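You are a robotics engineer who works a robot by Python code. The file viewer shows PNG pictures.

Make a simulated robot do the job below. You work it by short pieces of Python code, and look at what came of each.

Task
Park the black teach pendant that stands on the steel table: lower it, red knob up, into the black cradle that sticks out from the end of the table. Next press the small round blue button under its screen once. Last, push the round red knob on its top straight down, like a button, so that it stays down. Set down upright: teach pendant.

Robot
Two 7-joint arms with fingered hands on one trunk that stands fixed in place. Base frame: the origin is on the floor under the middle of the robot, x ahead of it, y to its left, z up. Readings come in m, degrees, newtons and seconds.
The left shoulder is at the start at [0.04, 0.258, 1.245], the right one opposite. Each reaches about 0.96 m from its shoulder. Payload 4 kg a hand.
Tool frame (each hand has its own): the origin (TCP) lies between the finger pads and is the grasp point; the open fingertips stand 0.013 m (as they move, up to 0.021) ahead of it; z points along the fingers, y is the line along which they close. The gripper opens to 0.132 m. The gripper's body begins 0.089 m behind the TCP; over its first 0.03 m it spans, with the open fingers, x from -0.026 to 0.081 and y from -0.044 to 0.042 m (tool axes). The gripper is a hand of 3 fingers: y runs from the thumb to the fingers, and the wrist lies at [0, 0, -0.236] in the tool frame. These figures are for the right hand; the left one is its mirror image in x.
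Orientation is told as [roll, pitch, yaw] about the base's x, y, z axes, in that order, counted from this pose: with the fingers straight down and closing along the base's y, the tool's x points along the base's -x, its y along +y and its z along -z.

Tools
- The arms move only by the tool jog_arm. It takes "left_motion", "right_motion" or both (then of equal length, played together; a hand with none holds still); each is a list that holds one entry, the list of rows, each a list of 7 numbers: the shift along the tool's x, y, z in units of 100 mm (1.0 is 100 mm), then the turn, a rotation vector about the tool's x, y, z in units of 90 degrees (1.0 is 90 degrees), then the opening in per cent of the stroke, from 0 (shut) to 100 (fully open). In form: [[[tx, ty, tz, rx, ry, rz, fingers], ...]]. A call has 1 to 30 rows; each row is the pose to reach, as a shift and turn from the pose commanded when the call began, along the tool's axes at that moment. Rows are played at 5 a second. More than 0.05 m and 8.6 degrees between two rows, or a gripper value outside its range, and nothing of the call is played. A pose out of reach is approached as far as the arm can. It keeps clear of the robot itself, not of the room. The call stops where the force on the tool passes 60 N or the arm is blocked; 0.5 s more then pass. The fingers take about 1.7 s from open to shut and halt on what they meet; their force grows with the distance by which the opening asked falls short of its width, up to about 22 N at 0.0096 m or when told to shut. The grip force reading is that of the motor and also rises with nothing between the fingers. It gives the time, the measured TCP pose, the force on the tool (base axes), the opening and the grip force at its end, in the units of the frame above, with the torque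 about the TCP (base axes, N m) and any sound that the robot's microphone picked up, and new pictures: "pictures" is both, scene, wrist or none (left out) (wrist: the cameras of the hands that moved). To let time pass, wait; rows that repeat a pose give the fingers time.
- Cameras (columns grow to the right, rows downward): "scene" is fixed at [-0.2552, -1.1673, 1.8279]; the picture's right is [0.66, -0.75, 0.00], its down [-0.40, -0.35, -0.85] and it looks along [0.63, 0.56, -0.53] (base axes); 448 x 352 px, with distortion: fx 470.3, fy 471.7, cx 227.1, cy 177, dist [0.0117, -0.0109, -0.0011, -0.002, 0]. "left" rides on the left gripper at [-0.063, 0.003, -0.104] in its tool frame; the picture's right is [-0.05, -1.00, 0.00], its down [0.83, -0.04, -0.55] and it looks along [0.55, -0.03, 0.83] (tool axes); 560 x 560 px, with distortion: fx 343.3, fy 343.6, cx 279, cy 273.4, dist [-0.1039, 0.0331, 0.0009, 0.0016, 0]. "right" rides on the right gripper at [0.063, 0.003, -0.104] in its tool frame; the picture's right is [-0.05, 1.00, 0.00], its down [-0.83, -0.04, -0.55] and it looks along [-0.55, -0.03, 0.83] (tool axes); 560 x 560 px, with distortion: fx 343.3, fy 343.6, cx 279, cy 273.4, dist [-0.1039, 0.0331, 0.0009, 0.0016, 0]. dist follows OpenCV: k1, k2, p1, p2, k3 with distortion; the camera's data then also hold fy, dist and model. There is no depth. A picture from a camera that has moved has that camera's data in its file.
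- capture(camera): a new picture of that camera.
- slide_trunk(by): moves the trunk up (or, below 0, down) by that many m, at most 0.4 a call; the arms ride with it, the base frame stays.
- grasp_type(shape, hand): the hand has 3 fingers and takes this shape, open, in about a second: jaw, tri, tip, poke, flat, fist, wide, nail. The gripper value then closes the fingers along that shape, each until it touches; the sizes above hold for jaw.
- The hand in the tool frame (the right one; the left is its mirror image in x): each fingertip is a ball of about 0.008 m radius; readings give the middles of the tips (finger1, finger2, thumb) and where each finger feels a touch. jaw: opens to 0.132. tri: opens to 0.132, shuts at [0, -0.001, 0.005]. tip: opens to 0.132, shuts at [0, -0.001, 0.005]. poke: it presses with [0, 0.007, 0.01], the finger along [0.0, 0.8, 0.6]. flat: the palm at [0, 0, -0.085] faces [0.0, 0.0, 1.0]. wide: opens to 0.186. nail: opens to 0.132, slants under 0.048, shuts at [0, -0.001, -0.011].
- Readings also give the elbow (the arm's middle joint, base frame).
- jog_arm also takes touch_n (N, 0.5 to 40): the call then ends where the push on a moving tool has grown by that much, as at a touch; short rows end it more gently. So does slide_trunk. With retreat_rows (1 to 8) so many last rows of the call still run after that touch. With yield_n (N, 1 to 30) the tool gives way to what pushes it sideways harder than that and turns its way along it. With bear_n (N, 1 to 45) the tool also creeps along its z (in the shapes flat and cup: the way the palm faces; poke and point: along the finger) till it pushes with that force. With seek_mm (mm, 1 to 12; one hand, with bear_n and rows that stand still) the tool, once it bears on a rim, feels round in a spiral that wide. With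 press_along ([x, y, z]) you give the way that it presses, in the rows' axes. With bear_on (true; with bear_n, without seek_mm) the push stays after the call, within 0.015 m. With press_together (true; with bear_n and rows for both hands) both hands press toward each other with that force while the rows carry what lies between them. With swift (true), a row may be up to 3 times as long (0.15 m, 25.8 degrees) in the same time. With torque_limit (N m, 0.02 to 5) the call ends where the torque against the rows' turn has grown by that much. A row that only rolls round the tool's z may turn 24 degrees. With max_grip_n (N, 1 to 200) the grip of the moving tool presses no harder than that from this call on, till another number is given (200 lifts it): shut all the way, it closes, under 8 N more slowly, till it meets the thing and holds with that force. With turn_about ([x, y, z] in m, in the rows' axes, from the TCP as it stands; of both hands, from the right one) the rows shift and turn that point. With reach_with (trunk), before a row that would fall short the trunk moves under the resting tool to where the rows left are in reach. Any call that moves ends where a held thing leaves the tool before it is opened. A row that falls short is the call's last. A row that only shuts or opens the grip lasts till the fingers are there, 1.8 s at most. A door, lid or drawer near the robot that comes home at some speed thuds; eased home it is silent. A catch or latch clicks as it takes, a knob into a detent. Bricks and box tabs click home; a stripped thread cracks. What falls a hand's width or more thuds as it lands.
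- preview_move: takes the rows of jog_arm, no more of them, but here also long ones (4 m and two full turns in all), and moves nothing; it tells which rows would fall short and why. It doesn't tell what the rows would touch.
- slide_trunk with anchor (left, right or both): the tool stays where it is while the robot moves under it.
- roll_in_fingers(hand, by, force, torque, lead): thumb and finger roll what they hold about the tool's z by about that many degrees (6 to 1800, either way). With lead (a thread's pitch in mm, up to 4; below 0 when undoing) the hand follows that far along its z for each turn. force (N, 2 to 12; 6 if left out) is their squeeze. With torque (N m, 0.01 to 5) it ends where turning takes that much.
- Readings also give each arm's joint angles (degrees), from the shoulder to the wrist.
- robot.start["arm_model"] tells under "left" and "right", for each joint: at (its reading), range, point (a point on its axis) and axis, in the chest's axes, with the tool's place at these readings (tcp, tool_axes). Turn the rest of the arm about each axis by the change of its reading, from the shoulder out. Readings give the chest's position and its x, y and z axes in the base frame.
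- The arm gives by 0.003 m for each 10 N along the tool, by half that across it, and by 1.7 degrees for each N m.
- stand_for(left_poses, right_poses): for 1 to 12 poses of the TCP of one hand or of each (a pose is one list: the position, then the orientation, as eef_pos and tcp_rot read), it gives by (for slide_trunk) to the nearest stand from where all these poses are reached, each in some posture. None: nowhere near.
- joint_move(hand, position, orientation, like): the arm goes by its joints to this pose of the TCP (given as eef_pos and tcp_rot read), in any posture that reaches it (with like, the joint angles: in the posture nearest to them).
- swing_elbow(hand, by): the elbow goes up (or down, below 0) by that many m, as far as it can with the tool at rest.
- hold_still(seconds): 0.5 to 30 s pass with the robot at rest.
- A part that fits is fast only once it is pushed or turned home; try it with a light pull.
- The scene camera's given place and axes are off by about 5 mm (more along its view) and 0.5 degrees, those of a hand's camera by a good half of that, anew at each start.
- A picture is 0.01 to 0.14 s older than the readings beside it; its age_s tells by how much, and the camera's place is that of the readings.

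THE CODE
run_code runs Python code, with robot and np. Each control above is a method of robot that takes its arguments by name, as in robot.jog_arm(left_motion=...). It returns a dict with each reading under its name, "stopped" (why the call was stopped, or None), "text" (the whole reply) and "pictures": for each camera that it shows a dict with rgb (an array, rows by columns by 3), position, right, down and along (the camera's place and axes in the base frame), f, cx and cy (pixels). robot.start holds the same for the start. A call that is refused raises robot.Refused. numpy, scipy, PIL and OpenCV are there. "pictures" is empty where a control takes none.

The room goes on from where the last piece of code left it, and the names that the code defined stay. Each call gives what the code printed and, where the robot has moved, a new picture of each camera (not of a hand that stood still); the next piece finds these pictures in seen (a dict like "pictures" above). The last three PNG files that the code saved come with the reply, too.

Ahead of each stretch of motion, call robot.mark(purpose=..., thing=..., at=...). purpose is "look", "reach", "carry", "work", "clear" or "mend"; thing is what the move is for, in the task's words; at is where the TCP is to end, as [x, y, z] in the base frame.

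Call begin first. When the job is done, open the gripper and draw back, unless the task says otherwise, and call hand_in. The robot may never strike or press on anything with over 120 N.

Request:
begin()

```text
The code runs in /workdir/runs/start0.
clock: 0.0
left_eef_pos: [0.4155, -0.0122, 1.3692]
left_tcp_rot: [0.0, 0.1, 0.0]
left_ft_force: [-0.6, -0.2, 0.0]
left_ft_torque: [-0.01, 0.0, 0.01]
left_opening: 0.1321
left_gripper_force: 0.1
left_shape: jaw
left_fingertips: [[-0.0118, 0.0745, 0.0049], [0.0116, 0.0742, 0.0054], [0.0, -0.0752, 0.0037]]
left_joint angles: [129.3, 14.2, -80.9, 72.2, -61.4, 114.7, -22.8]
left_elbow: [0.3192, 0.3118, 1.4378]
right_eef_pos: [0.401, -0.4401, 1.3032]
right_tcp_rot: [0.1, 0.0, -0.1]
right_ft_force: [0.7, -0.2, -1.3]
right_ft_torque: [-0.03, 0.01, -0.02]
right_opening: 0.1319
right_gripper_force: 0.0
right_shape: jaw
right_fingertips: [[0.0121, 0.0736, 0.0049], [-0.0123, 0.0743, 0.0051], [-0.0003, -0.0751, 0.0042]]
right_joint angles: [12.9, 127.3, 6.7, 94.2, -51.3, 100.3, 97.6]
right_elbow: [0.044, -0.526, 1.4545]
trunk travel left (down, up): [-0.275, 0.187]
chest position: [0.0037, -0.0025, 1.2484]
chest axes: [[0.9956, 0.0, -0.0935], [0.0002, 1.0, 0.0017], [0.0935, -0.0017, 0.9956]]
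at 0 s; pictures: scene, right, left
```

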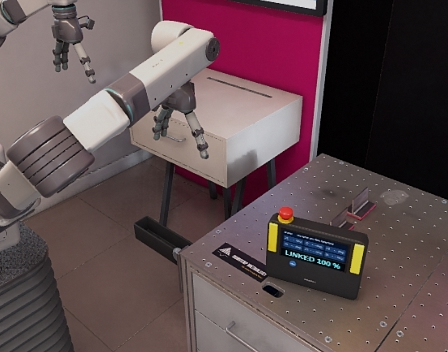

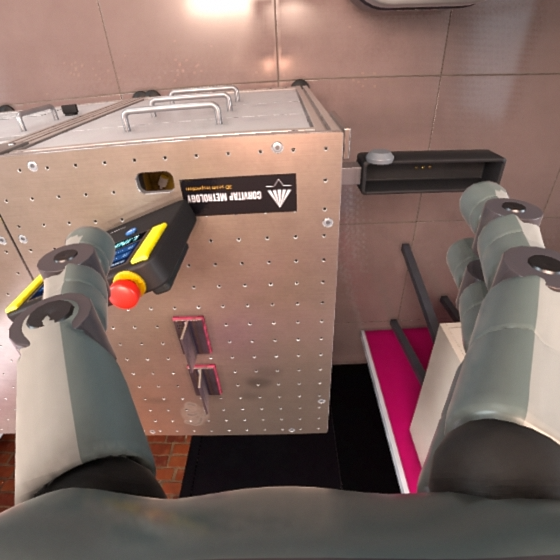

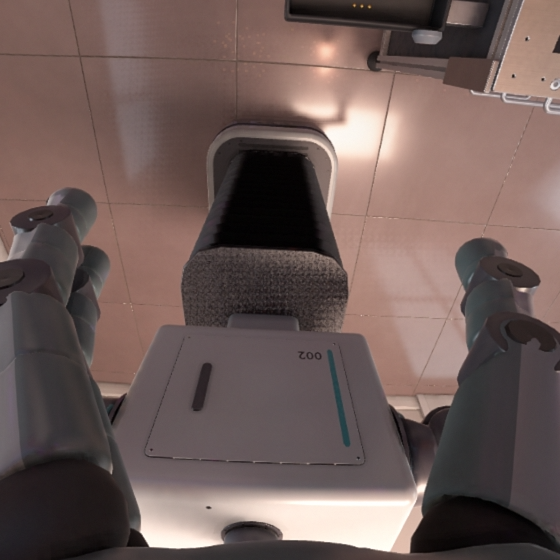

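```python
from PIL import Image
import cv2, os
print(robot.start.keys())
P=robot.start['pictures']
for k,v in P.items():
    print(k,{a:(b if a!='rgb' else b.shape) for a,b in v.items()})
print(robot.start['arm_model'])
def save(img,name,box=None,s=3):
    im=Image.fromarray(img)
    if box: im=im.crop(box)
    im=im.resize((int(im.width*s),int(im.height*s)),Image.LANCZOS); im.save(name)
save(P['scene']['rgb'],'a.png',(110,160,400,340),4)
save(P['right']['rgb'],'b.png',(0,130,280,410),4)
save(P['right']['rgb'],'c.png',(320,110,520,230),6)
```

```text
dict_keys(['stopped', 'text', 'clock', 'left_eef_pos', 'left_tcp_rot', 'left_ft_force', 'left_ft_torque', 'left_opening', 'left_gripper_force', 'left_shape', 'left_fingertips', 'left_joint angles', 'left_elbow', 'right_eef_pos', 'right_tcp_rot', 'right_ft_force', 'right_ft_torque', 'right_opening', 'right_gripper_force', 'right_shape', 'right_fingertips', 'right_joint angles', 'right_elbow', 'trunk travel left (down, up)', 'chest position', 'chest axes', 'pictures', 'arm_model'])
scene {'position': array([-0.2552, -1.1673,  1.8279]), 'right': array([ 0.6635, -0.7482,  0.    ]), 'down': array([-0.3986, -0.3535, -0.8463]), 'along': array([ 0.6331,  0.5615, -0.5328]), 'f': 470.3, 'cx': 227.1, 'cy': 177.0, 'fy': 471.7, 'dist': array([ 0.0117, -0.0109, -0.0011, -0.002 ,  0.    ]), 'model': 'radial', 'age_s': 0.049, 'rgb': (352, 448, 3)}
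right {'position': array([ 0.3398, -0.438 ,  1.4087]), 'right': array([ 5.320e-02,  9.986e-01, -2.000e-04]), 'down': array([ 0.8305, -0.0442,  0.5552]), 'along': array([ 0.5544, -0.0297, -0.8317]), 'f': 343.3, 'cx': 279.0, 'cy': 273.4, 'fy': 343.6, 'dist': array([-0.1039,  0.0331,  0.0009,  0.0016,  0.    ]), 'model': 'radial', 'age_s': 0.024, 'rgb': (560, 560, 3)}
left {'position': array([ 0.478 , -0.0077,  1.4743]), 'right': array([ 0.0501, -0.9987, -0.0015]), 'down': array([-0.8304, -0.0424,  0.5555]), 'along': array([-0.5549, -0.0265, -0.8315]), 'f': 343.3, 'cx': 279.0, 'cy': 273.4, 'fy': 343.6, 'dist': array([-0.1039,  0.0331,  0.0009,  0.0016,  0.    ]), 'model': 'radial', 'age_s': 0.046, 'rgb': (560, 560, 3)}
{'left': {'at': [129.26, 14.2, -80.93, 72.24, -61.38, 114.69, -22.83], 'range': [[-66.0, 170.0], [-23.0, 147.0], [-147.0, 147.0], [2.0, 144.0], [-164.0, 164.0], [-115.0, 115.0], [-172.0, 172.0]], 'point': [[0.0364, 0.1867, 0.0003], [0.0364, 0.2603, 0.0002], [0.1127, 0.2854, 0.0629], [0.2935, 0.3137, 0.2179], [0.3522, 0.2307, 0.2875], [0.3712, -0.0064, 0.3963], [0.3765, -0.0065, 0.3415]], 'axis': [[-0.0002, -1.0, 0.0017], [-0.6351, 0.0014, 0.7724], [-0.7489, -0.2462, -0.6153], [0.657, -0.1541, -0.738], [-0.3111, 0.8362, -0.4516], [0.9175, 0.3882, 0.0867], [-0.0953, 0.0027, 0.9954]], 'slides': [False, False, False, False, False, False, False], 'tcp': [0.3937, -0.007, 0.161], 'tool_axes': [[-0.9955, -0.0003, -0.0953], [0.0, 1.0, -0.0027], [0.0953, -0.0027, -0.9954]]}, 'right': {'at': [12.94, 127.29, 6.75, 94.19, -51.32, 100.34, 97.63], 'range': [[-66.0, 170.0], [-23.0, 147.0], [-147.0, 147.0], [2.0, 144.0], [-164.0, 164.0], [-115.0, 115.0], [-172.0, 172.0]], 'point': [[0.0364, -0.1825, 0.001], [0.0363, -0.2561, 0.0011], [0.0223, -0.337, 0.0613], [0.0195, -0.5237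, 0.2119], [0.131, -0.5331, 0.2636], [0.3639, -0.4357, 0.3315], [0.3692, -0.4359, 0.2768]], 'axis': [[-0.0002, -1.0, 0.0017], [-0.974, -0.0002, -0.2267], [-0.1375, -0.7945, 0.5914], [-0.2934, 0.603, 0.7418], [0.9536, 0.1294, 0.272], [-0.1303, 0.9914, -0.0149], [0.0959, -0.0023, -0.9954]], 'slides': [False, False, False, False, False, False, False], 'tcp': [0.3866, -0.4363, 0.0963], 'tool_axes': [[-0.9954, 0.0016, -0.0959], [0.0018, 1.0, -0.0021], [0.0959, -0.0023, -0.9954]]}}
at 0 s; pictures: a.png, b.png, c.png
```

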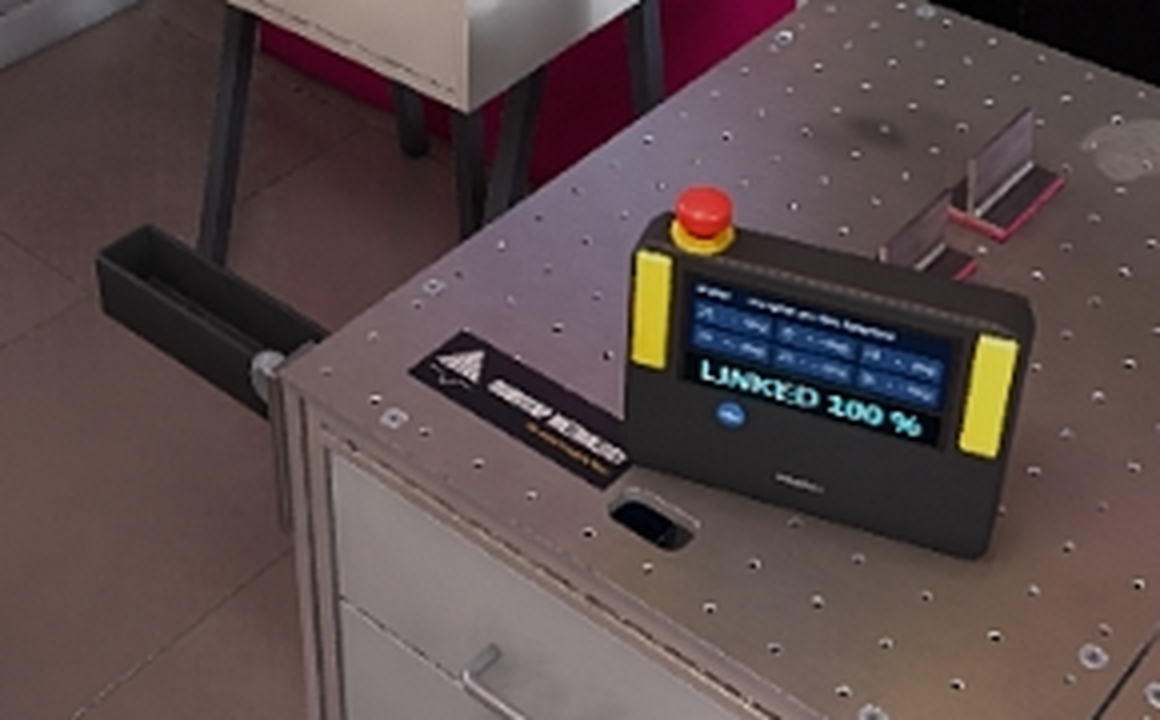

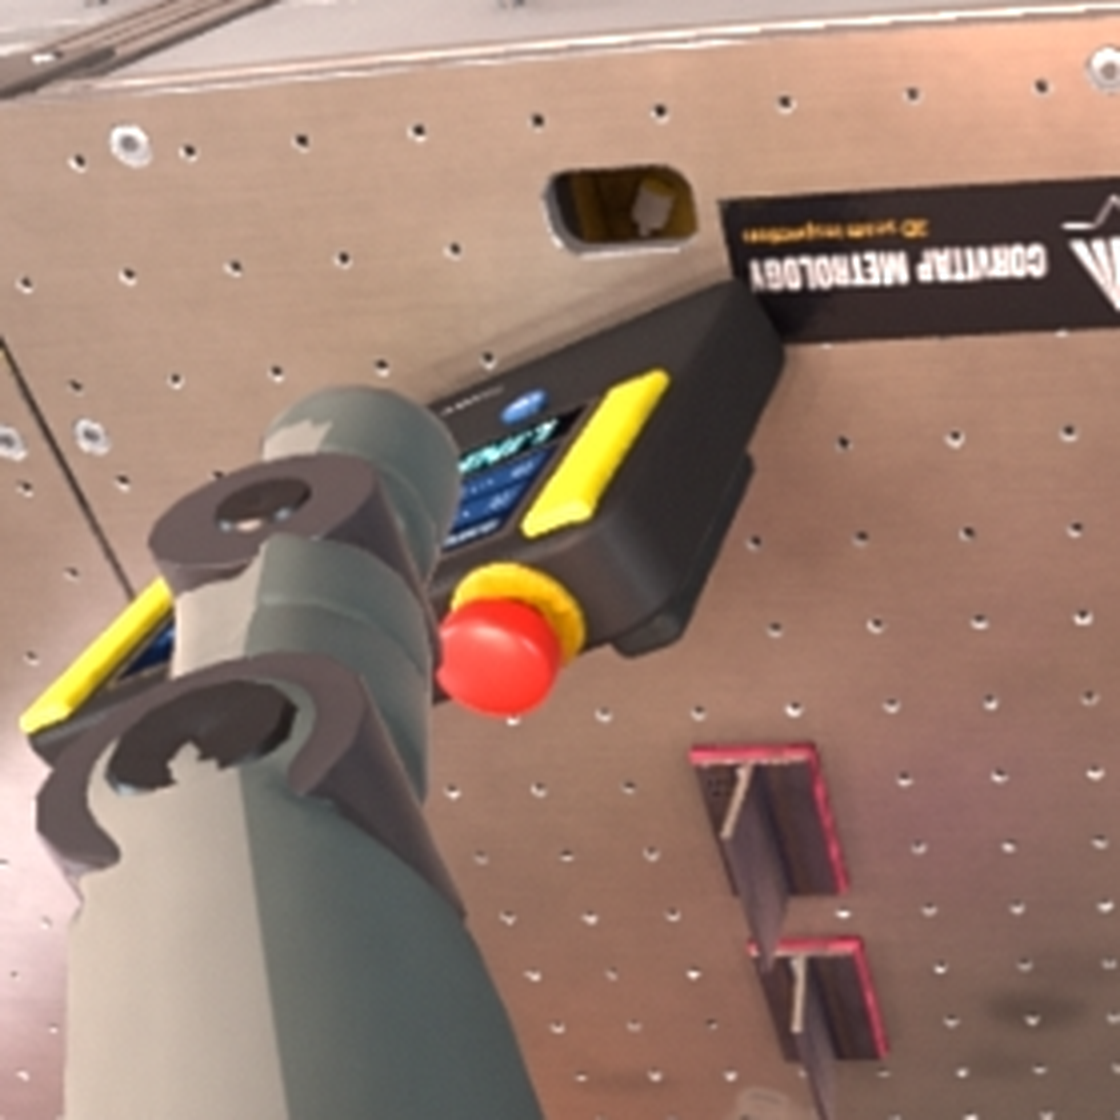

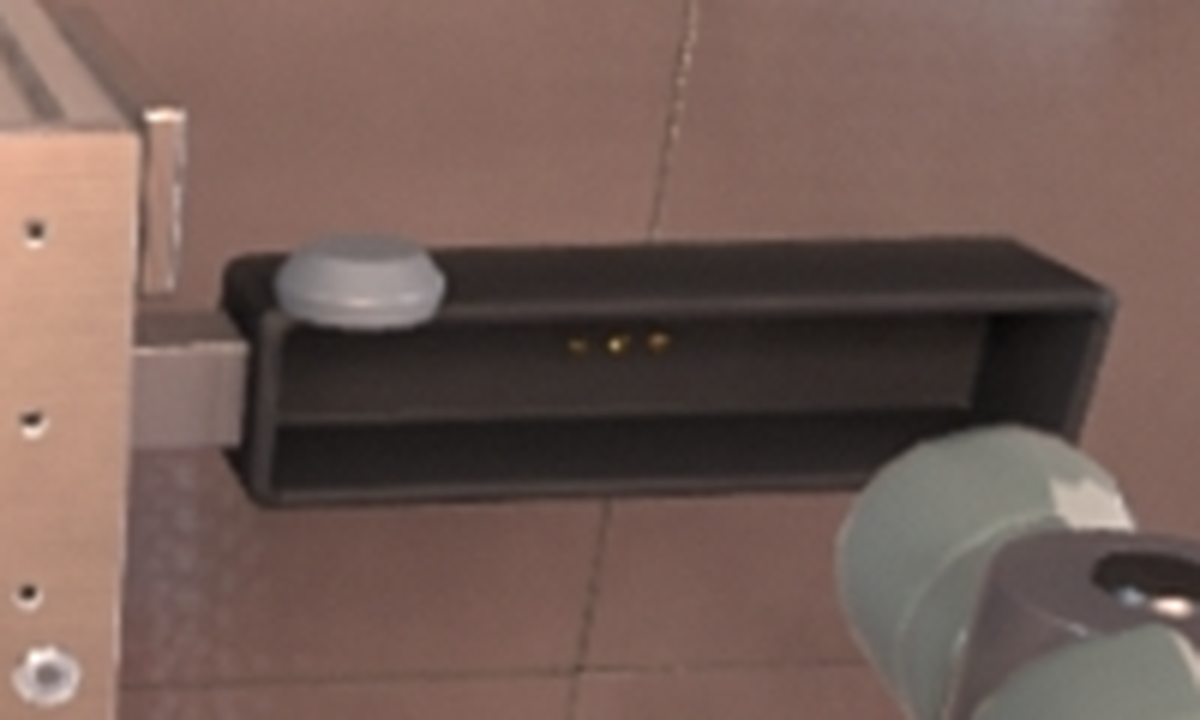

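```python
from scipy.spatial.transform import Rotation as Rot
from scipy.optimize import least_squares
from PIL import ImageDraw
def KD(c): return np.array([[c['f'],0,c['cx']],[0,c.get('fy',c['f']),c['cy']],[0,0,1.]]),np.array(c.get('dist',np.zeros(5)),float)
def RC(c):
    R=np.array([c['right'],c['down'],c['along']],float); u,s,vt=np.linalg.svd(R); return u@vt
def ray(c,uv):
    K,D=KD(c); p=cv2.undistortPointsIter(np.array([[uv]],float),K,D,None,None,(3,100,1e-10))[0,0]
    d=RC(c).T@np.array([p[0],p[1],1]); return np.array(c['position'],float),d/np.linalg.norm(d)
def proj(c,X):
    K,D=KD(c); X=np.atleast_2d(np.array(X,float)); Y=(X-c['position'])@RC(c).T
    return cv2.projectPoints(Y,np.zeros(3),np.zeros(3),K,D)[0][:,0]
def tri(*obs):
    A=np.zeros((3,3));b=np.zeros(3)
    for c,uv in obs:
        o,d=ray(c,uv);M=np.eye(3)-np.outer(d,d);A+=M;b+=M@o
    X=np.linalg.solve(A,b); return X.round(4),[np.round(proj(c,X)[0]-uv,1) for c,uv in obs]
def onz(c,uv,z):
    o,d=ray(c,uv); return (o+d*(z-o[2])/d[2]).round(4)
def crop(c,name,box,s,gamma=1.0,grid=10,pts=None,lines=None):
    img=c['rgb'] if isinstance(c,dict) else c
    img=(255*(img/255.)**gamma).astype(np.uint8)
    im=Image.fromarray(img).crop(box); im=im.resize((int(im.width*s),int(im.height*s)),Image.BICUBIC)
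    d=ImageDraw.Draw(im)
    T=lambda p:((p[0]+.5-box[0])*s,(p[1]+.5-box[1])*s)
    if grid:
        for x in range((box[0]//grid+1)*grid,box[2],grid):
            X=T((x,0))[0]; d.line([X,0,X,8],fill=(0,255,0)); d.text((X+2,8),str(x),fill=(0,255,0))
        for y in range((box[1]//grid+1)*grid,box[3],grid):
            Y=T((0,y))[1]; d.line([0,Y,8,Y],fill=(0,255,0)); d.text((10,Y-5),str(y),fill=(0,255,0))
    if pts is not None:
        for p in pts:
            x,y=T(p); d.ellipse([x-3,y-3,x+3,y+3],outline=(0,255,255))
    if lines is not None:
        for l in lines: d.line([T(p) for p in l],fill=(0,255,0))
    im.save(name)
S0,R0,L0=P['scene'],P['right'],P['left']
crop(S0,'a.png',(125,205,205,285),12,0.6)
crop(S0,'b.png',(255,195,380,310),9,0.6)
crop(L0,'c.png',(270,0,560,130),4,0.6)
```

```text
at 0 s; pictures: a.png, b.png, c.png
```

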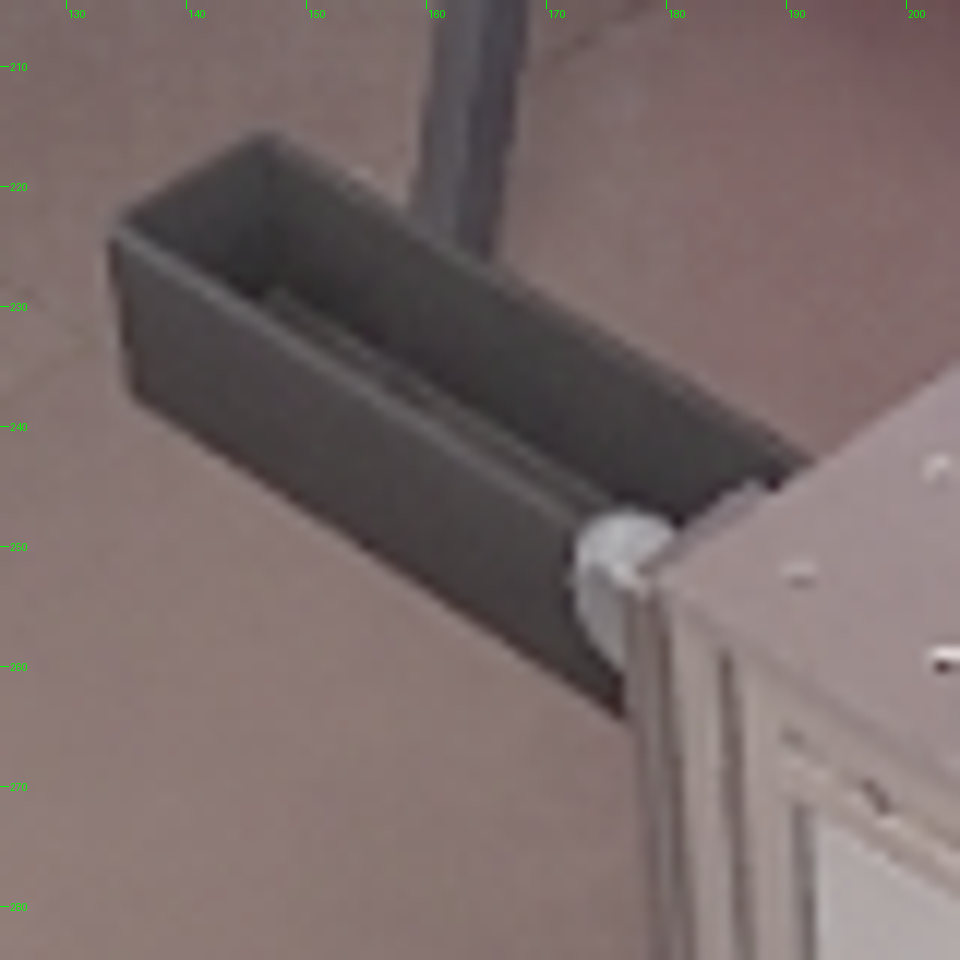

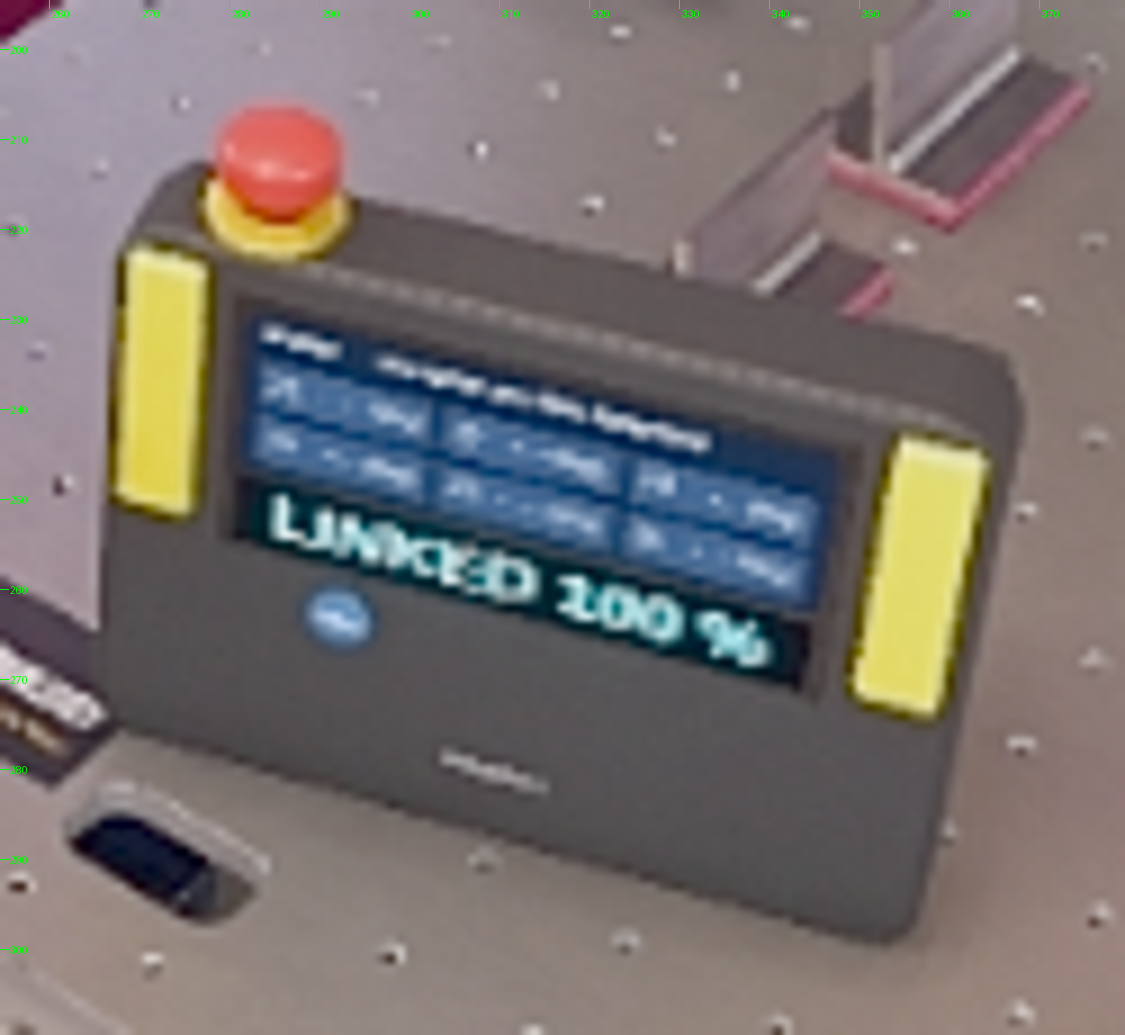

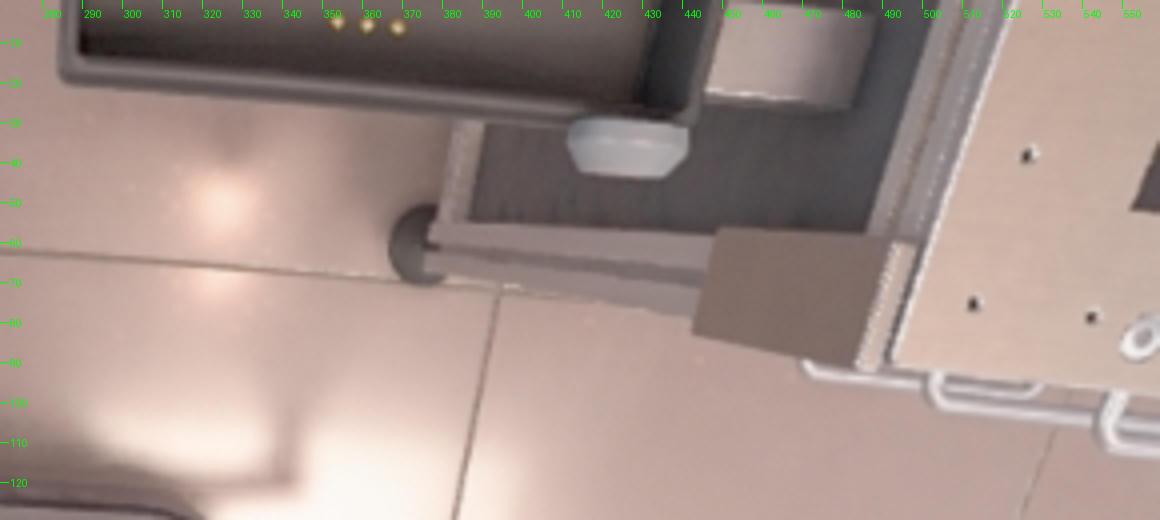

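```python
def u(box,s,x,y): return (box[0]+x/s-.5, box[1]+y/s-.5)
bs=(255,195);bR=(0,130);bc=(320,110);ba=(125,205);bl=(270,0)
print('table corner',tri((S0,u(ba,12,650,580)),(R0,u(bc,6,140,130)),(L0,u(bl,4,892,360))))
print('bolt',tri((S0,u((110,160),4,393,417)),(R0,u(bR,4,1108,68)),(L0,u(bl,4,1143,338))))
print('bolt2',tri((S0,u((110,160),4,433,287)),(R0,u(bc,6,47,675))))
print('bolt3',tri((S0,u((110,160),4,873,715)),(R0,u(bR,4,130,145))))
print('cr far-front',tri((S0,u(ba,12,108,228)),(R0,u(bc,6,1115,290)),(L0,u(bl,4,60,80))))
print('cr near-front',tri((R0,u(bc,6,262,310)),(L0,u(bl,4,695,127))))
print('pin mid',tri((R0,u(bc,6,618,344)),(L0,u(bl,4,367,25))))
print('pin a',tri((R0,u(bc,6,658,342)),(L0,u(bl,4,338,22))))
print('pin b',tri((R0,u(bc,6,578,346)),(L0,u(bl,4,398,28))))
print('knob top',tri((S0,u(bs,9,280,140)),(R0,u(bR,4,497,665))))
print('blue',tri((S0,u(bs,9,340,618)),(R0,u(bR,4,523,406))))
print('yl top l',tri((S0,u(bs,9,128,250)),(R0,u(bR,4,590,510))))
print('yl top r',tri((S0,u(bs,9,205,262)),(R0,u(bR,4,527,522))))
print('yl bot l',tri((S0,u(bs,9,117,503)),(R0,u(bR,4,665,372))))
print('yl bot r',tri((S0,u(bs,9,190,517)),(R0,u(bR,4,615,385))))
print('yr top r',tri((S0,u(bs,9,985,458)),(R0,u(bR,4,23,722))))
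```

```text
table corner (array([ 0.4494, -0.3485,  0.8837]), [array([-0. ,  0.8]), array([1.1, 3.2]), array([-0.2,  2.3])])
bolt (array([ 0.4675, -0.4476,  0.8864]), [array([-1. ,  1.2]), array([0.8, 3.9]), array([0.8, 1.4])])
bolt2 (array([ 0.5892, -0.3738,  0.8957]), [array([-1.3,  0.6]), array([-1.3,  2.5])])
bolt3 (array([ 0.4681, -0.8446,  0.886 ]), [array([-2.5,  1.8]), array([-1.5,  4.5])])
cr far-front (array([ 0.529 , -0.0153,  0.7738]), [array([-0.8,  1.2]), array([1.4, 3. ]), array([1.4, 0.8])])
cr near-front (array([ 0.5284, -0.2912,  0.7656]), [array([-0.7,  2.2]), array([-1.5,  2.5])])
pin mid (array([ 0.5613, -0.1517,  0.7063]), [array([-0.7,  1.9]), array([-1.1,  2.4])])
pin a (array([ 0.5612, -0.138 ,  0.707 ]), [array([-0.8,  2. ]), array([-1.1,  2.6])])
pin b (array([ 0.5612, -0.1661,  0.7071]), [array([-0.7,  1.8]), array([-1. ,  2.3])])
knob top (array([ 0.5701, -0.63  ,  1.1079]), [array([-1.9,  2.2]), array([-1.5,  6.4])])
blue (array([ 0.5569, -0.6727,  0.9632]), [array([-1.9,  1.6]), array([-1.3,  4.2])])
yl top l (array([ 0.5371, -0.6034,  1.0761]), [array([-1.6,  1.5]), array([-1.4,  4.8])])
yl top r (array([ 0.5424, -0.6245,  1.0772]), [array([-2.4,  2.3]), array([-2.,  7.])])
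yl bot l (array([ 0.5353, -0.6063,  0.985 ]), [array([-1.5,  1.1]), array([-1.1,  3.4])])
yl bot r (array([ 0.5415, -0.6265,  0.9852]), [array([-2.2,  1.7]), array([-1.7,  5. ])])
yr top r (array([ 0.6143, -0.8326,  1.0737]), [array([-2.3,  3.2]), array([-1.9,  6.9])])
at 0 s; pictures: none, as the robot has not moved
```

```python
R00=np.diag([-1.,1,-1])
def Rt(rpy): return Rot.from_euler('xyz',rpy,degrees=True).as_matrix()@R00
def rpy(R): return Rot.from_matrix(R@R00.T).as_euler('xyz',degrees=True)
st=robot.start
def pose(r,h): return np.array(r[h+'_eef_pos'],float),Rt(r[h+'_tcp_rot'])
def rows_from(p0,R0_,poses):
    out=[]
    for p,R,g in poses:
        t=R0_.T@(np.array(p)-p0)*10; rv=Rot.from_matrix(R0_.T@R).as_rotvec(degrees=True)/90
        out.append([*map(float,t),*map(float,rv),float(g)])
    return out
p0,Rr=pose(st,'right')
for yaw in (108,-72):
  for tilt in (0,15):
    Rg=Rt([0,0,yaw]); ax=np.array([np.cos(np.radians(18)),np.sin(np.radians(18)),0])
    Rg=Rot.from_rotvec(-ax*np.radians(tilt)).as_matrix()@Rg
    Rp=Rot.from_euler('z',-18,degrees=True).as_matrix()@Rg
    ps=[([0.60,-0.71,1.15],Rg,80),([0.60,-0.71,1.05],Rg,80),([0.60,-0.71,1.12],Rg,80),([0.56,-0.15,1.1],Rp,80),([0.56,-0.15,0.87],Rp,80)]
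    r=robot.preview_move(right_motion=[rows_from(p0,Rr,ps)])
    print(yaw,tilt,Rg[:,2].round(2),r['text'])
tips=[]
for h in ('left','right'):
    p,R=pose(st,h); tips+= [p+R@np.array(t) for t in st[h+'_fingertips']]
print(np.array(tips)); print(proj(S0,tips))
crop(S0,'a.png',(35,20,115,100),11,0.8,pts=proj(S0,tips))
crop(S0,'b.png',(140,90,220,170),11,0.8,pts=proj(S0,tips))
crop(R0,'c.png',(0,0,560,560),2,1,grid=50,pts=proj(R0,tips[3:]))
```

```text
108 0 [ 0.  0. -1.] right hand would fall short: row 1, 2, 3, 5 (row 1: joint 1, 4 at its end (1 is at the shoulder); short by 0.02 m and 5.0 degrees; another posture of the arm reaches the last pose; with reach_with the robot looks for a place from which the rows are in reach)
right fingertips at the last pose, as now bent (base frame): [[0.485, -0.162, 0.867], [0.485, -0.138, 0.867], [0.634, -0.15, 0.869]]
108 15 [ 0.08 -0.25 -0.97] right hand would fall short: row 4, 5 (row 4: joint 1, 2 at its end (1 is at the shoulder); short by 0.038 m and 1.0 degrees; another posture of the arm reaches the last pose; with reach_with the robot looks for a place from which the rows are in reach)
right fingertips at the last pose, as now bent (base frame): [[0.485, -0.163, 0.871], [0.485, -0.14, 0.864], [0.634, -0.151, 0.869]]
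-72 0 [ 0.  0. -1.] right hand would fall short: row 1, 2, 3, 4, 5 (row 1: the arm is stretched; short by 0.02 m and 4.0 degrees; another posture of the arm reaches the last pose; with reach_with the robot looks for a place from which the rows are in reach)
right fingertips at the last pose, as now bent (base frame): [[0.633, -0.138, 0.867], [0.633, -0.162, 0.868], [0.484, -0.15, 0.868]]
-72 15 [ 0.08 -0.25 -0.97] right hand would fall short: row 4, 5 (row 4: joint 2, 7 at its end (1 is at the shoulder); short by 0.325 m and 11.0 degrees; another posture of the arm reaches the last pose; with reach_with the robot looks for a place from which the rows are in reach)
right fingertips at the last pose, as now bent (base frame): [[0.633, -0.14, 0.865], [0.633, -0.163, 0.871], [0.484, -0.151, 0.869]]
[[ 0.42729143  0.0623      1.36427941]
 [ 0.40389059  0.062       1.36382025]
 [ 0.41549354 -0.0874      1.36550001]
 [ 0.38902849 -0.36647055  1.29842846]
 [ 0.41342967 -0.36581279  1.29822969]
 [ 0.40116894 -0.51519296  1.29886893]]
[[ 65.96934936  68.25265274]
 [ 58.86017193  70.48591401]
 [ 92.98098161  81.47319238]
 [156.13723539 138.93681865]
 [163.51913258 135.46516194]
 [203.92827403 157.27233733]]
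at 0 s; pictures: scene, a.png, b.png, c.png
```

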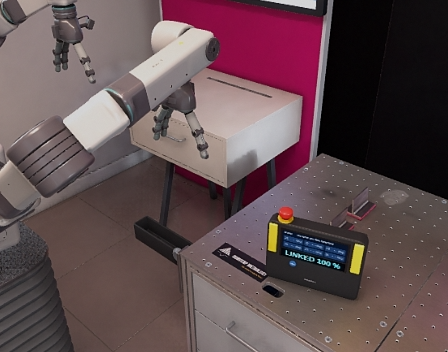

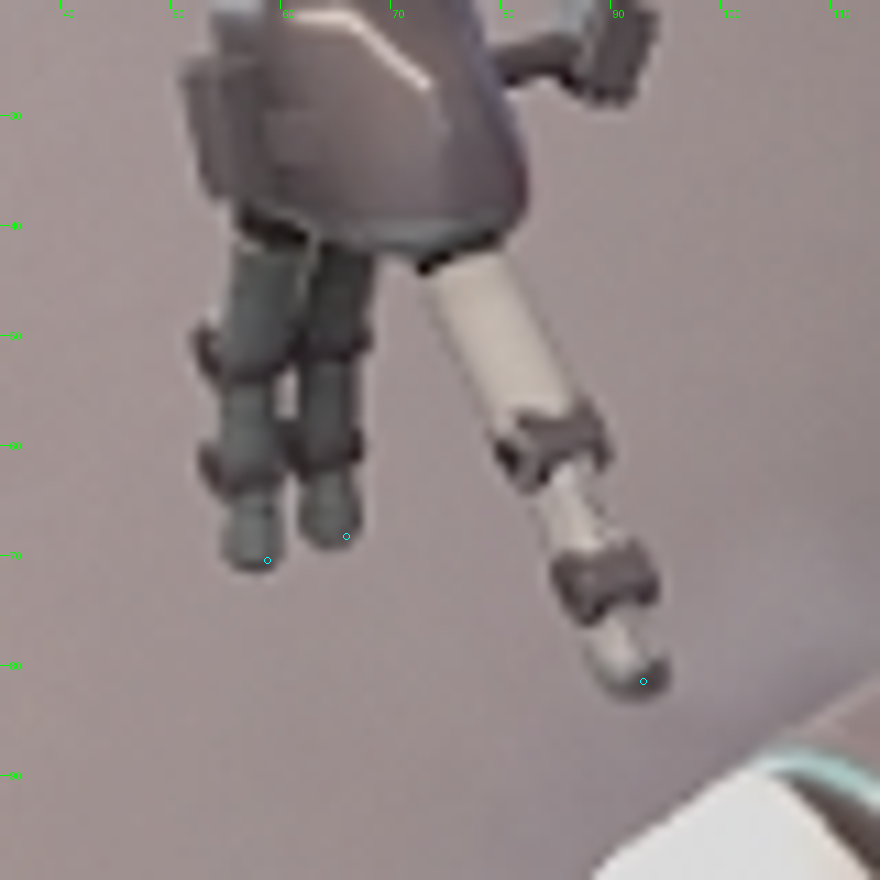

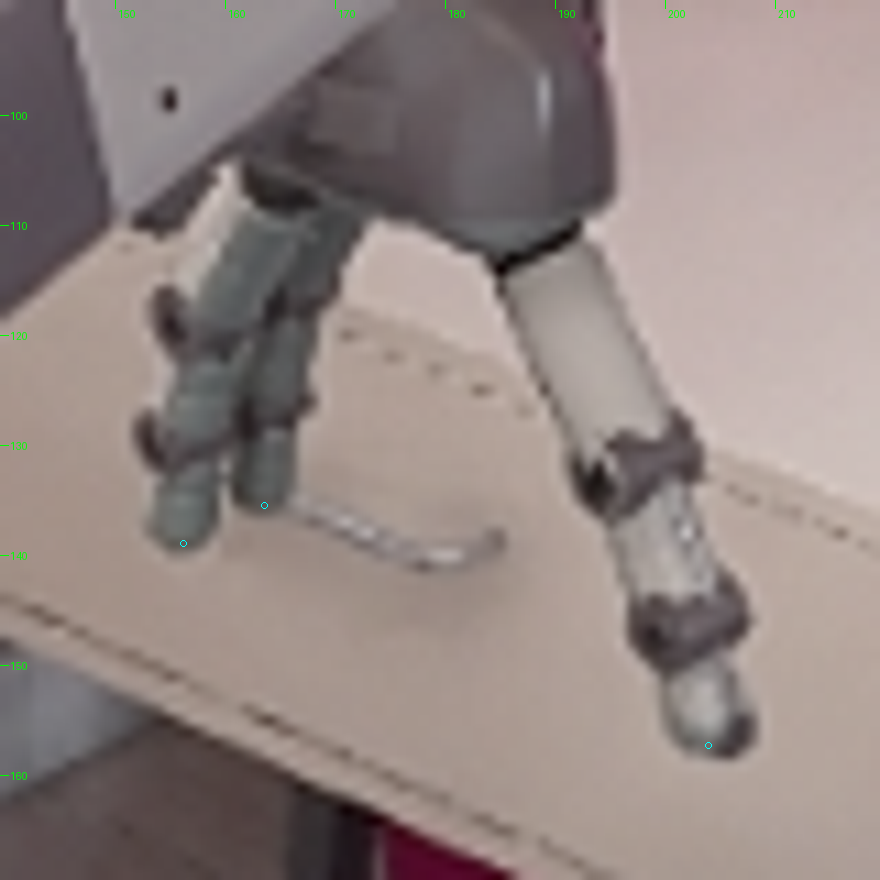

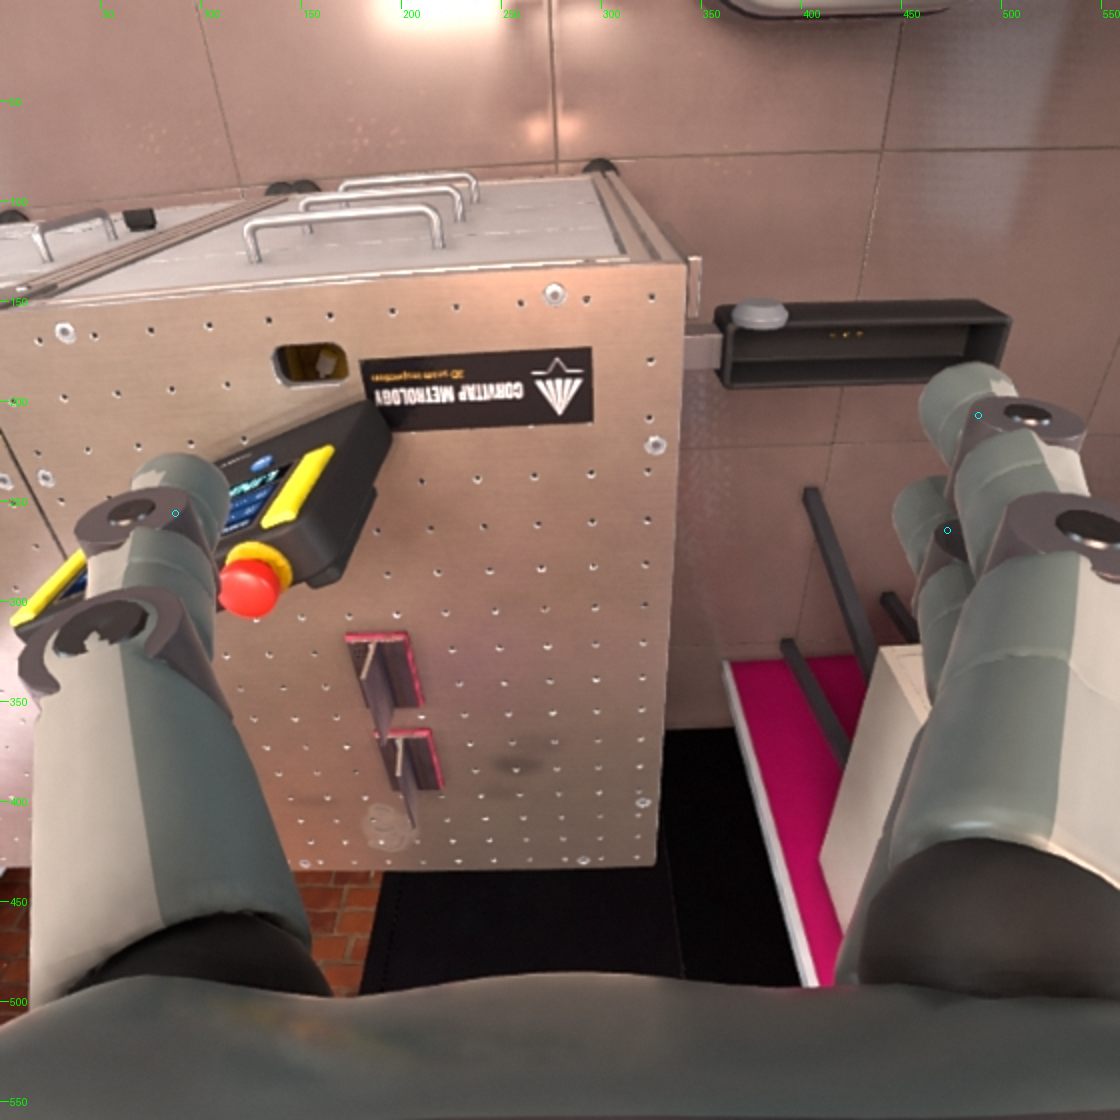

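```python
from scipy import ndimage as ndi
def avgcap(cam,n=6):
    cs=[robot.capture(camera=cam)['pictures'][cam] for _ in range(n)]
    c=dict(cs[-1]); c['rgb']=np.mean([x['rgb'].astype(float) for x in cs],0).round().astype(np.uint8); return c
S0=avgcap('scene');R0=avgcap('right');L0=avgcap('left')
def holes(c,z=0.885,sig=1.5,th=12):
    g=c['rgb'].astype(float).mean(2); bg=ndi.median_filter(g,9); e=ndi.gaussian_filter(np.abs(g-bg),sig)
    mx=(e==ndi.maximum_filter(e,7))&(e>th); out=[]
    for y,x in zip(*np.nonzero(mx)):
        if not(5<x<g.shape[1]-6 and 5<y<g.shape[0]-6): continue
        w=np.abs(g-bg)[y-4:y+5,x-4:x+5]; w=np.clip(w-8,0,40)
        if w.sum()<=0: continue
        ring=w.sum()-w[1:-1,1:-1].sum()
        if ring>0.08*w.sum(): continue
        cy,cx=ndi.center_of_mass(w); uv=(x-4+cx,y-4+cy); X=onz(c,uv,z)
        if 0.455<X[0]<1.2 and -1.1<X[1]<-0.355: out.append((uv,X))
    return out
hR=holes(R0,th=8);hS=holes(S0,th=6,sig=1.2);hL=holes(L0,th=8)
import matplotlib; matplotlib.use('Agg'); import matplotlib.pyplot as plt
plt.figure(figsize=(10,10))
for h,m in((hR,'r+'),(hS,'bx'),(hL,'go')):
    a=np.array([x for _,x in h]); plt.plot(a[:,0],a[:,1],m)
plt.axis('equal');plt.grid();plt.savefig('a.png');plt.close()
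print(len(hR),len(hS),len(hL))
```

```text
Traceback (most recent call last):
  File "code5", line 20, in <module>
    import matplotlib; matplotlib.use('Agg'); import matplotlib.pyplot as plt
    ^^^^^^^^^^^^^^^^^
ModuleNotFoundError: No module named 'matplotlib'
at 0 s; pictures: none, as the robot has not moved
```

```python
im=Image.new('RGB',(1000,1000),'white');d=ImageDraw.Draw(im)
for h,col in((hR,'red'),(hS,'blue'),(hL,'green')):
    for _,X in h:
        x=(X[0]-0.4)*1200;y=(-0.3-X[1])*1200; d.ellipse([x-3,y-3,x+3,y+3],fill=col)
for v in np.arange(0.4,1.25,0.1): d.text(((v-0.4)*1200,0),'%.1f'%v,fill='black')
for v in np.arange(-0.3,-1.15,-0.1): d.text((0,(-0.3-v)*1200),'%.1f'%v,fill='black')
im.save('a.png');print(len(hR),len(hS),len(hL))
```

```text
152 121 3
at 0 s; pictures: a.png
```

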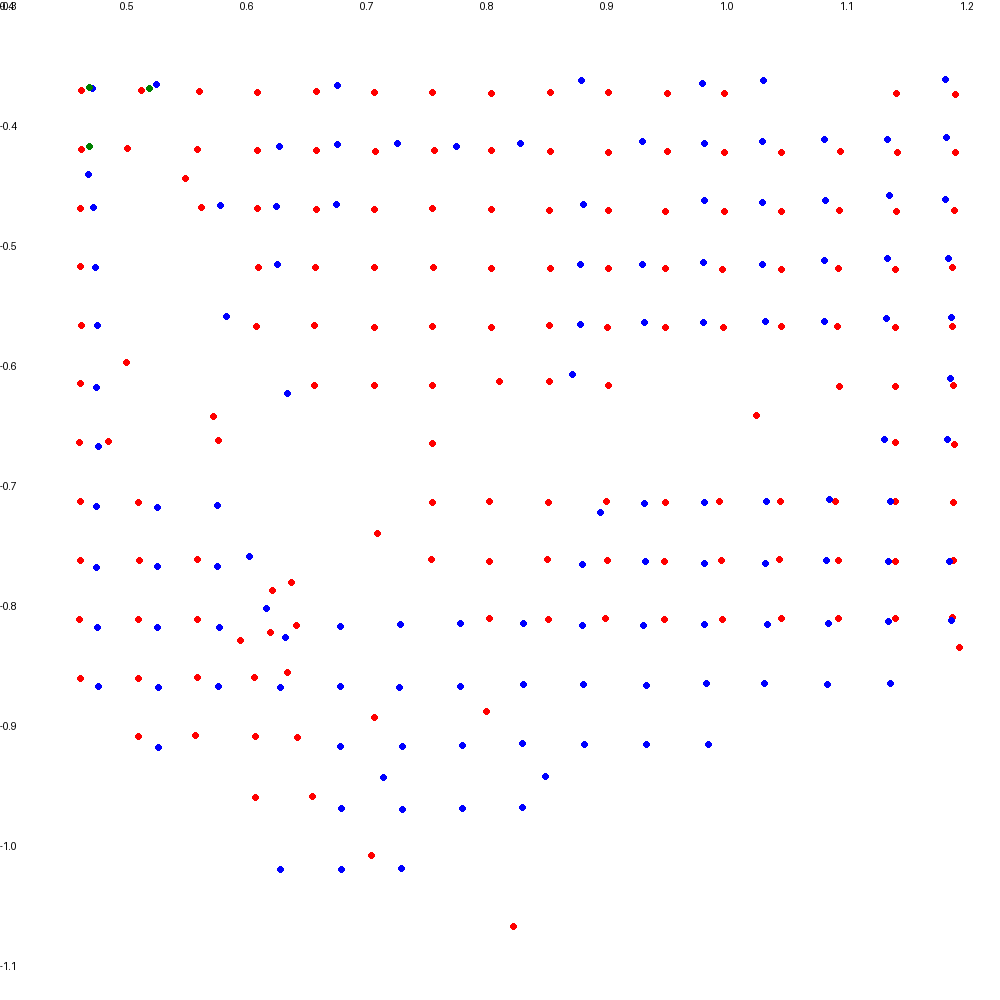

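```python
def idx(h,x0,y0,px,py,sx=0,sy=0,tol=0.005):
    out=[]
    for uv,X in h:
        i=round((X[0]-x0)/px); j=round((y0-X[1])/py)
        out.append((uv,i,j,X))
    A=np.array([[1,o[1],o[2],o[1]*o[2],o[1]**2] for o in out],float);B=np.array([o[3][:2] for o in out])
    if len(out)<8: return [o[:3] for o in out]
    w=np.ones(len(out),bool)
    for t in (0.015,0.008,0.004,0.003):
        C=np.linalg.lstsq(A[w],B[w],rcond=None)[0]; w=np.linalg.norm(A@C-B,axis=1)<t
    return [o[:3] for o,k in zip(out,w) if k]
gR=idx(hR,0.463,-0.370,0.0486,0.049);gS=idx(hS,0.475,-0.365,0.0506,0.050);gL=idx(hL,0.47,-0.368,0.05,0.05)
print(len(gR),len(gS),gL)
def adj(c,d):
    R=RC(c); c2=dict(c); c2['position']=np.array(c['position'])+R.T@d[:3]
    R2=Rot.from_rotvec(d[3:6]).as_matrix()@R; c2['right'],c2['down'],c2['along']=R2; return c2
shared={
 'corner':[('S',u(ba,12,650,580)),('R',u(bc,6,140,130)),('L',u(bl,4,892,360))],
 'crff':[('S',u(ba,12,108,228)),('R',u(bc,6,1115,290)),('L',u(bl,4,60,80))],
 'pm':[('R',u(bc,6,618,344)),('L',u(bl,4,367,25))],
 'pa':[('R',u(bc,6,658,342)),('L',u(bl,4,338,22))],
 'pb':[('R',u(bc,6,578,346)),('L',u(bl,4,398,28))],
 'bolt':[('S',u((110,160),4,393,417)),('R',u(bR,4,1108,68)),('L',u(bl,4,1143,338))],
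 'blue':[('S',u(bs,9,340,618)),('R',u(bR,4,523,406))],
 'yrtr':[('S',u(bs,9,985,458)),('R',u(bR,4,23,722))],
 'yltl':[('S',u(bs,9,128,250)),('R',u(bR,4,590,510))],
 'knob':[('S',u(bs,9,280,158)),('R',u(bR,4,498,658))],
}
tipobs=[(0,u((35,20),11,331,517)),(1,u((35,20),11,254,541)),(2,u((35,20),11,631,668)),(3,u((140,90),11,182,518)),(4,u((140,90),11,264,480)),(5,u((140,90),11,716,724))]
C0={'S':S0,'R':R0,'L':L0}
names=list(shared)
X0=np.concatenate([tri(*[(C0[k],uv) for k,uv in shared[n]])[0] for n in names])
def grid(t,i,j):
    c,s=np.cos(t[3]),np.sin(t[3]); a=np.array(i)*t[4];b=-np.array(j)*t[4]
    return np.stack([t[0]+c*a-s*b,t[1]+s*a+c*b,t[2]+0*a],-1)
sS=np.array([.004,.004,.007]+[np.radians(.35)]*3); sH=np.array([.002,.002,.003]+[np.radians(.25)]*3)
def res(x,sp):
    C={'S':adj(S0,x[0:6]),'R':adj(R0,x[6:12]),'L':adj(L0,x[12:18])};t=x[18:23]
    r=[x[0:6]/sS,x[6:12]/sH,x[12:18]/sH,[(t[4]-.05)/sp]]
    for k,g in(('S',gS),('R',gR),('L',gL)):
        r.append(((proj(C[k],grid(t,[o[1] for o in g],[o[2] for o in g]))-np.array([o[0] for o in g]))/0.8).ravel())
    for n,name in enumerate(names):
        for k,uv in shared[name]: r.append((proj(C[k],x[23+3*n:26+3*n])[0]-uv)/0.8)
    for i,uv in tipobs: r.append((proj(C['S'],tips[i])[0]-uv)/0.7)
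    return np.concatenate(r)
for sp in(1e-2,1e-5):
    x0=np.r_[np.zeros(18),0.47,-0.37,0.88,0,0.05,X0]
    s=least_squares(res,x0,args=(sp,),loss='soft_l1',x_scale=0.01);x=s.x
    print(s.cost,len(s.fun))
    for k in range(3): print((x[6*k:6*k+3]*1000).round(1),np.degrees(x[6*k+3:6*k+6]).round(2))
    print(x[18:23].round(4),np.degrees(x[21]))
    for n,name in enumerate(names): print(name,x[23+3*n:26+3*n].round(4))
    print(s.fun[-58:].round(1))
xBA=x
```

```text
131 107 [((np.float64(526.6975342465753), np.float64(38.45315068493151)), 1, 0), ((np.float64(513.0130890052357), np.float64(75.73167539267016)), 0, 0), ((np.float64(542.5109489051094), np.float64(78.86058394160584)), 0, 1)]
30.106023124742865 559
[-2.3  0.9  4.2] [ 0.27 -0.05 -0.49]
[ 0.5  2.2 -4.6] [ 0.36 -0.01  0.11]
[-0.2  0.2  0.6] [ 0.19 -0.    0.05]
[ 0.4732 -0.3742  0.8817 -0.0018  0.0499] -0.10329665856219679
corner [ 0.4495 -0.3488  0.8801]
crff [ 0.5282 -0.013   0.7696]
pm [ 0.5611 -0.1511  0.713 ]
pa [ 0.561  -0.1374  0.714 ]
pb [ 0.561  -0.1654  0.7136]
bolt [ 0.467  -0.4482  0.882 ]
blue [ 0.558  -0.6741  0.9587]
yrtr [ 0.6132 -0.8344  1.0711]
yltl [ 0.5386 -0.6047  1.072 ]
knob [ 0.571  -0.6328  1.1   ]
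[ 1.3 -0.3 -0.1  0.4 -0.5  0.8 -1.   0.4  0.3 -0.2  0.4 -0.6 -0.1  0.4
 -0.1  0.3 -0.2  0.7 -0.2  0.5 -0.1  0.3 -0.1  0.2  0.2  0.4  0.3  0.2
  0.1  0.3  0.  -0.   0.  -0.  -0.6  1.3 -0.1  0.6  0.1 -0.1  0.  -0.1
  0.  -0.   0.  -0.   0.1  0.1 -0.   0.3  0.2 -0.9  0.   0.2 -0.1  0.1
 -0.5 -0.8]
30.20034069764588 559
[-2.4  1.1  2.2] [ 0.28 -0.07 -0.49]
[ 0.6  2.3 -4.5] [ 0.36 -0.    0.1 ]
[-0.3  0.   0.6] [0.15 0.02 0.07]
[ 0.4736 -0.3741  0.8805 -0.0021  0.05  ] -0.11973706485590757
corner [ 0.4499 -0.3486  0.879 ]
crff [ 0.5288 -0.0123  0.7685]
pm [ 0.5617 -0.1506  0.7117]
pa [ 0.5616 -0.1369  0.7127]
pb [ 0.5616 -0.1649  0.7123]
bolt [ 0.4674 -0.4482  0.8808]
blue [ 0.5585 -0.6746  0.9577]
yrtr [ 0.6138 -0.8353  1.0704]
yltl [ 0.5391 -0.605   1.0713]
knob [ 0.5716 -0.6332  1.0993]
[ 1.3 -0.4 -0.1  0.4 -0.5  0.8 -1.   0.4  0.2 -0.2  0.4 -0.6 -0.1  0.4
 -0.1  0.3 -0.2  0.7 -0.2  0.5 -0.1  0.3 -0.1  0.2  0.2  0.4  0.3  0.2
  0.1  0.3  0.1 -0.   0.  -0.  -0.6  1.3 -0.1  0.6  0.1 -0.1  0.  -0.1
  0.  -0.   0.  -0.   0.2  0.2  0.1  0.3  0.2 -0.8 -0.   0.2 -0.2  0.1
 -0.6 -0.9]
at 0 s; pictures: none, as the robot has not moved
```

```python
dS,dR,dL=xBA[0:6],xBA[6:12],xBA[12:18]
S,Rc,Lc=adj(S0,dS),adj(R0,dR),adj(L0,dL)
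def boxl(c,cen,yaw,W,T,z0,z1):
    n=np.array([np.cos(np.radians(yaw)),np.sin(np.radians(yaw)),0]);w=np.array([-n[1],n[0],0])
    V=lambda a,b,z:np.array([cen[0],cen[1],z])+n*a*T/2+w*b*W/2
    E=[]
    for z in(z0,z1):
        q=[V(-1,-1,z),V(-1,1,z),V(1,1,z),V(1,-1,z)]; E+=[(q[i],q[(i+1)%4]) for i in range(4)]
    E+=[(V(a,b,z0),V(a,b,z1)) for a in(-1,1) for b in(-1,1)]
    return [proj(c,np.linspace(a,b,8)) for a,b in E]
print(onz(S,u(bs,9,130,735),.8805),onz(S,u(bs,9,860,940),.8805),onz(Rc,u(bR,4,735,280),.8805),onz(Rc,u(bR,4,432,400),.8805))
for n,p in dict(a=(262,310),b=(1115,290),c=(250,505),d=(860,487)).items(): print(n,onz(Rc,u(bc,6,*p),0.769))
for n,p in dict(a=(108,228),b=(270,132),c=(810,460)).items(): print(n,onz(S,u(ba,12,*p),0.769))
pc=(0.603,-0.7115)
crop(S,'a.png',(255,195,380,310),9,0.6,lines=boxl(S,pc,18,0.255,0.046,.8805,1.08))
crop(Rc,'b.png',(0,180,220,340),5,0.6,lines=boxl(Rc,pc,18,0.255,0.046,.8805,1.08))
crop(Rc,'c.png',(345,135,520,210),7,0.6,lines=boxl(Rc,(0.563,-0.151),0,0.28,0.068,.705,.769))
```

```text
[ 0.5442 -0.6115  0.8805] [ 0.6174 -0.8255  0.8805] [ 0.5438 -0.6077  0.8805] [ 0.5901 -0.7559  0.8805]
a [ 0.5284 -0.2895  0.769 ]
b [ 0.529  -0.0129  0.769 ]
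c [ 0.5931 -0.2887  0.769 ]
d [ 0.5937 -0.0828  0.769 ]
a [ 0.5315 -0.0137  0.769 ]
b [ 0.5949 -0.0141  0.769 ]
c [ 0.594 -0.25   0.769]
at 0 s; pictures: a.png, b.png, c.png
```

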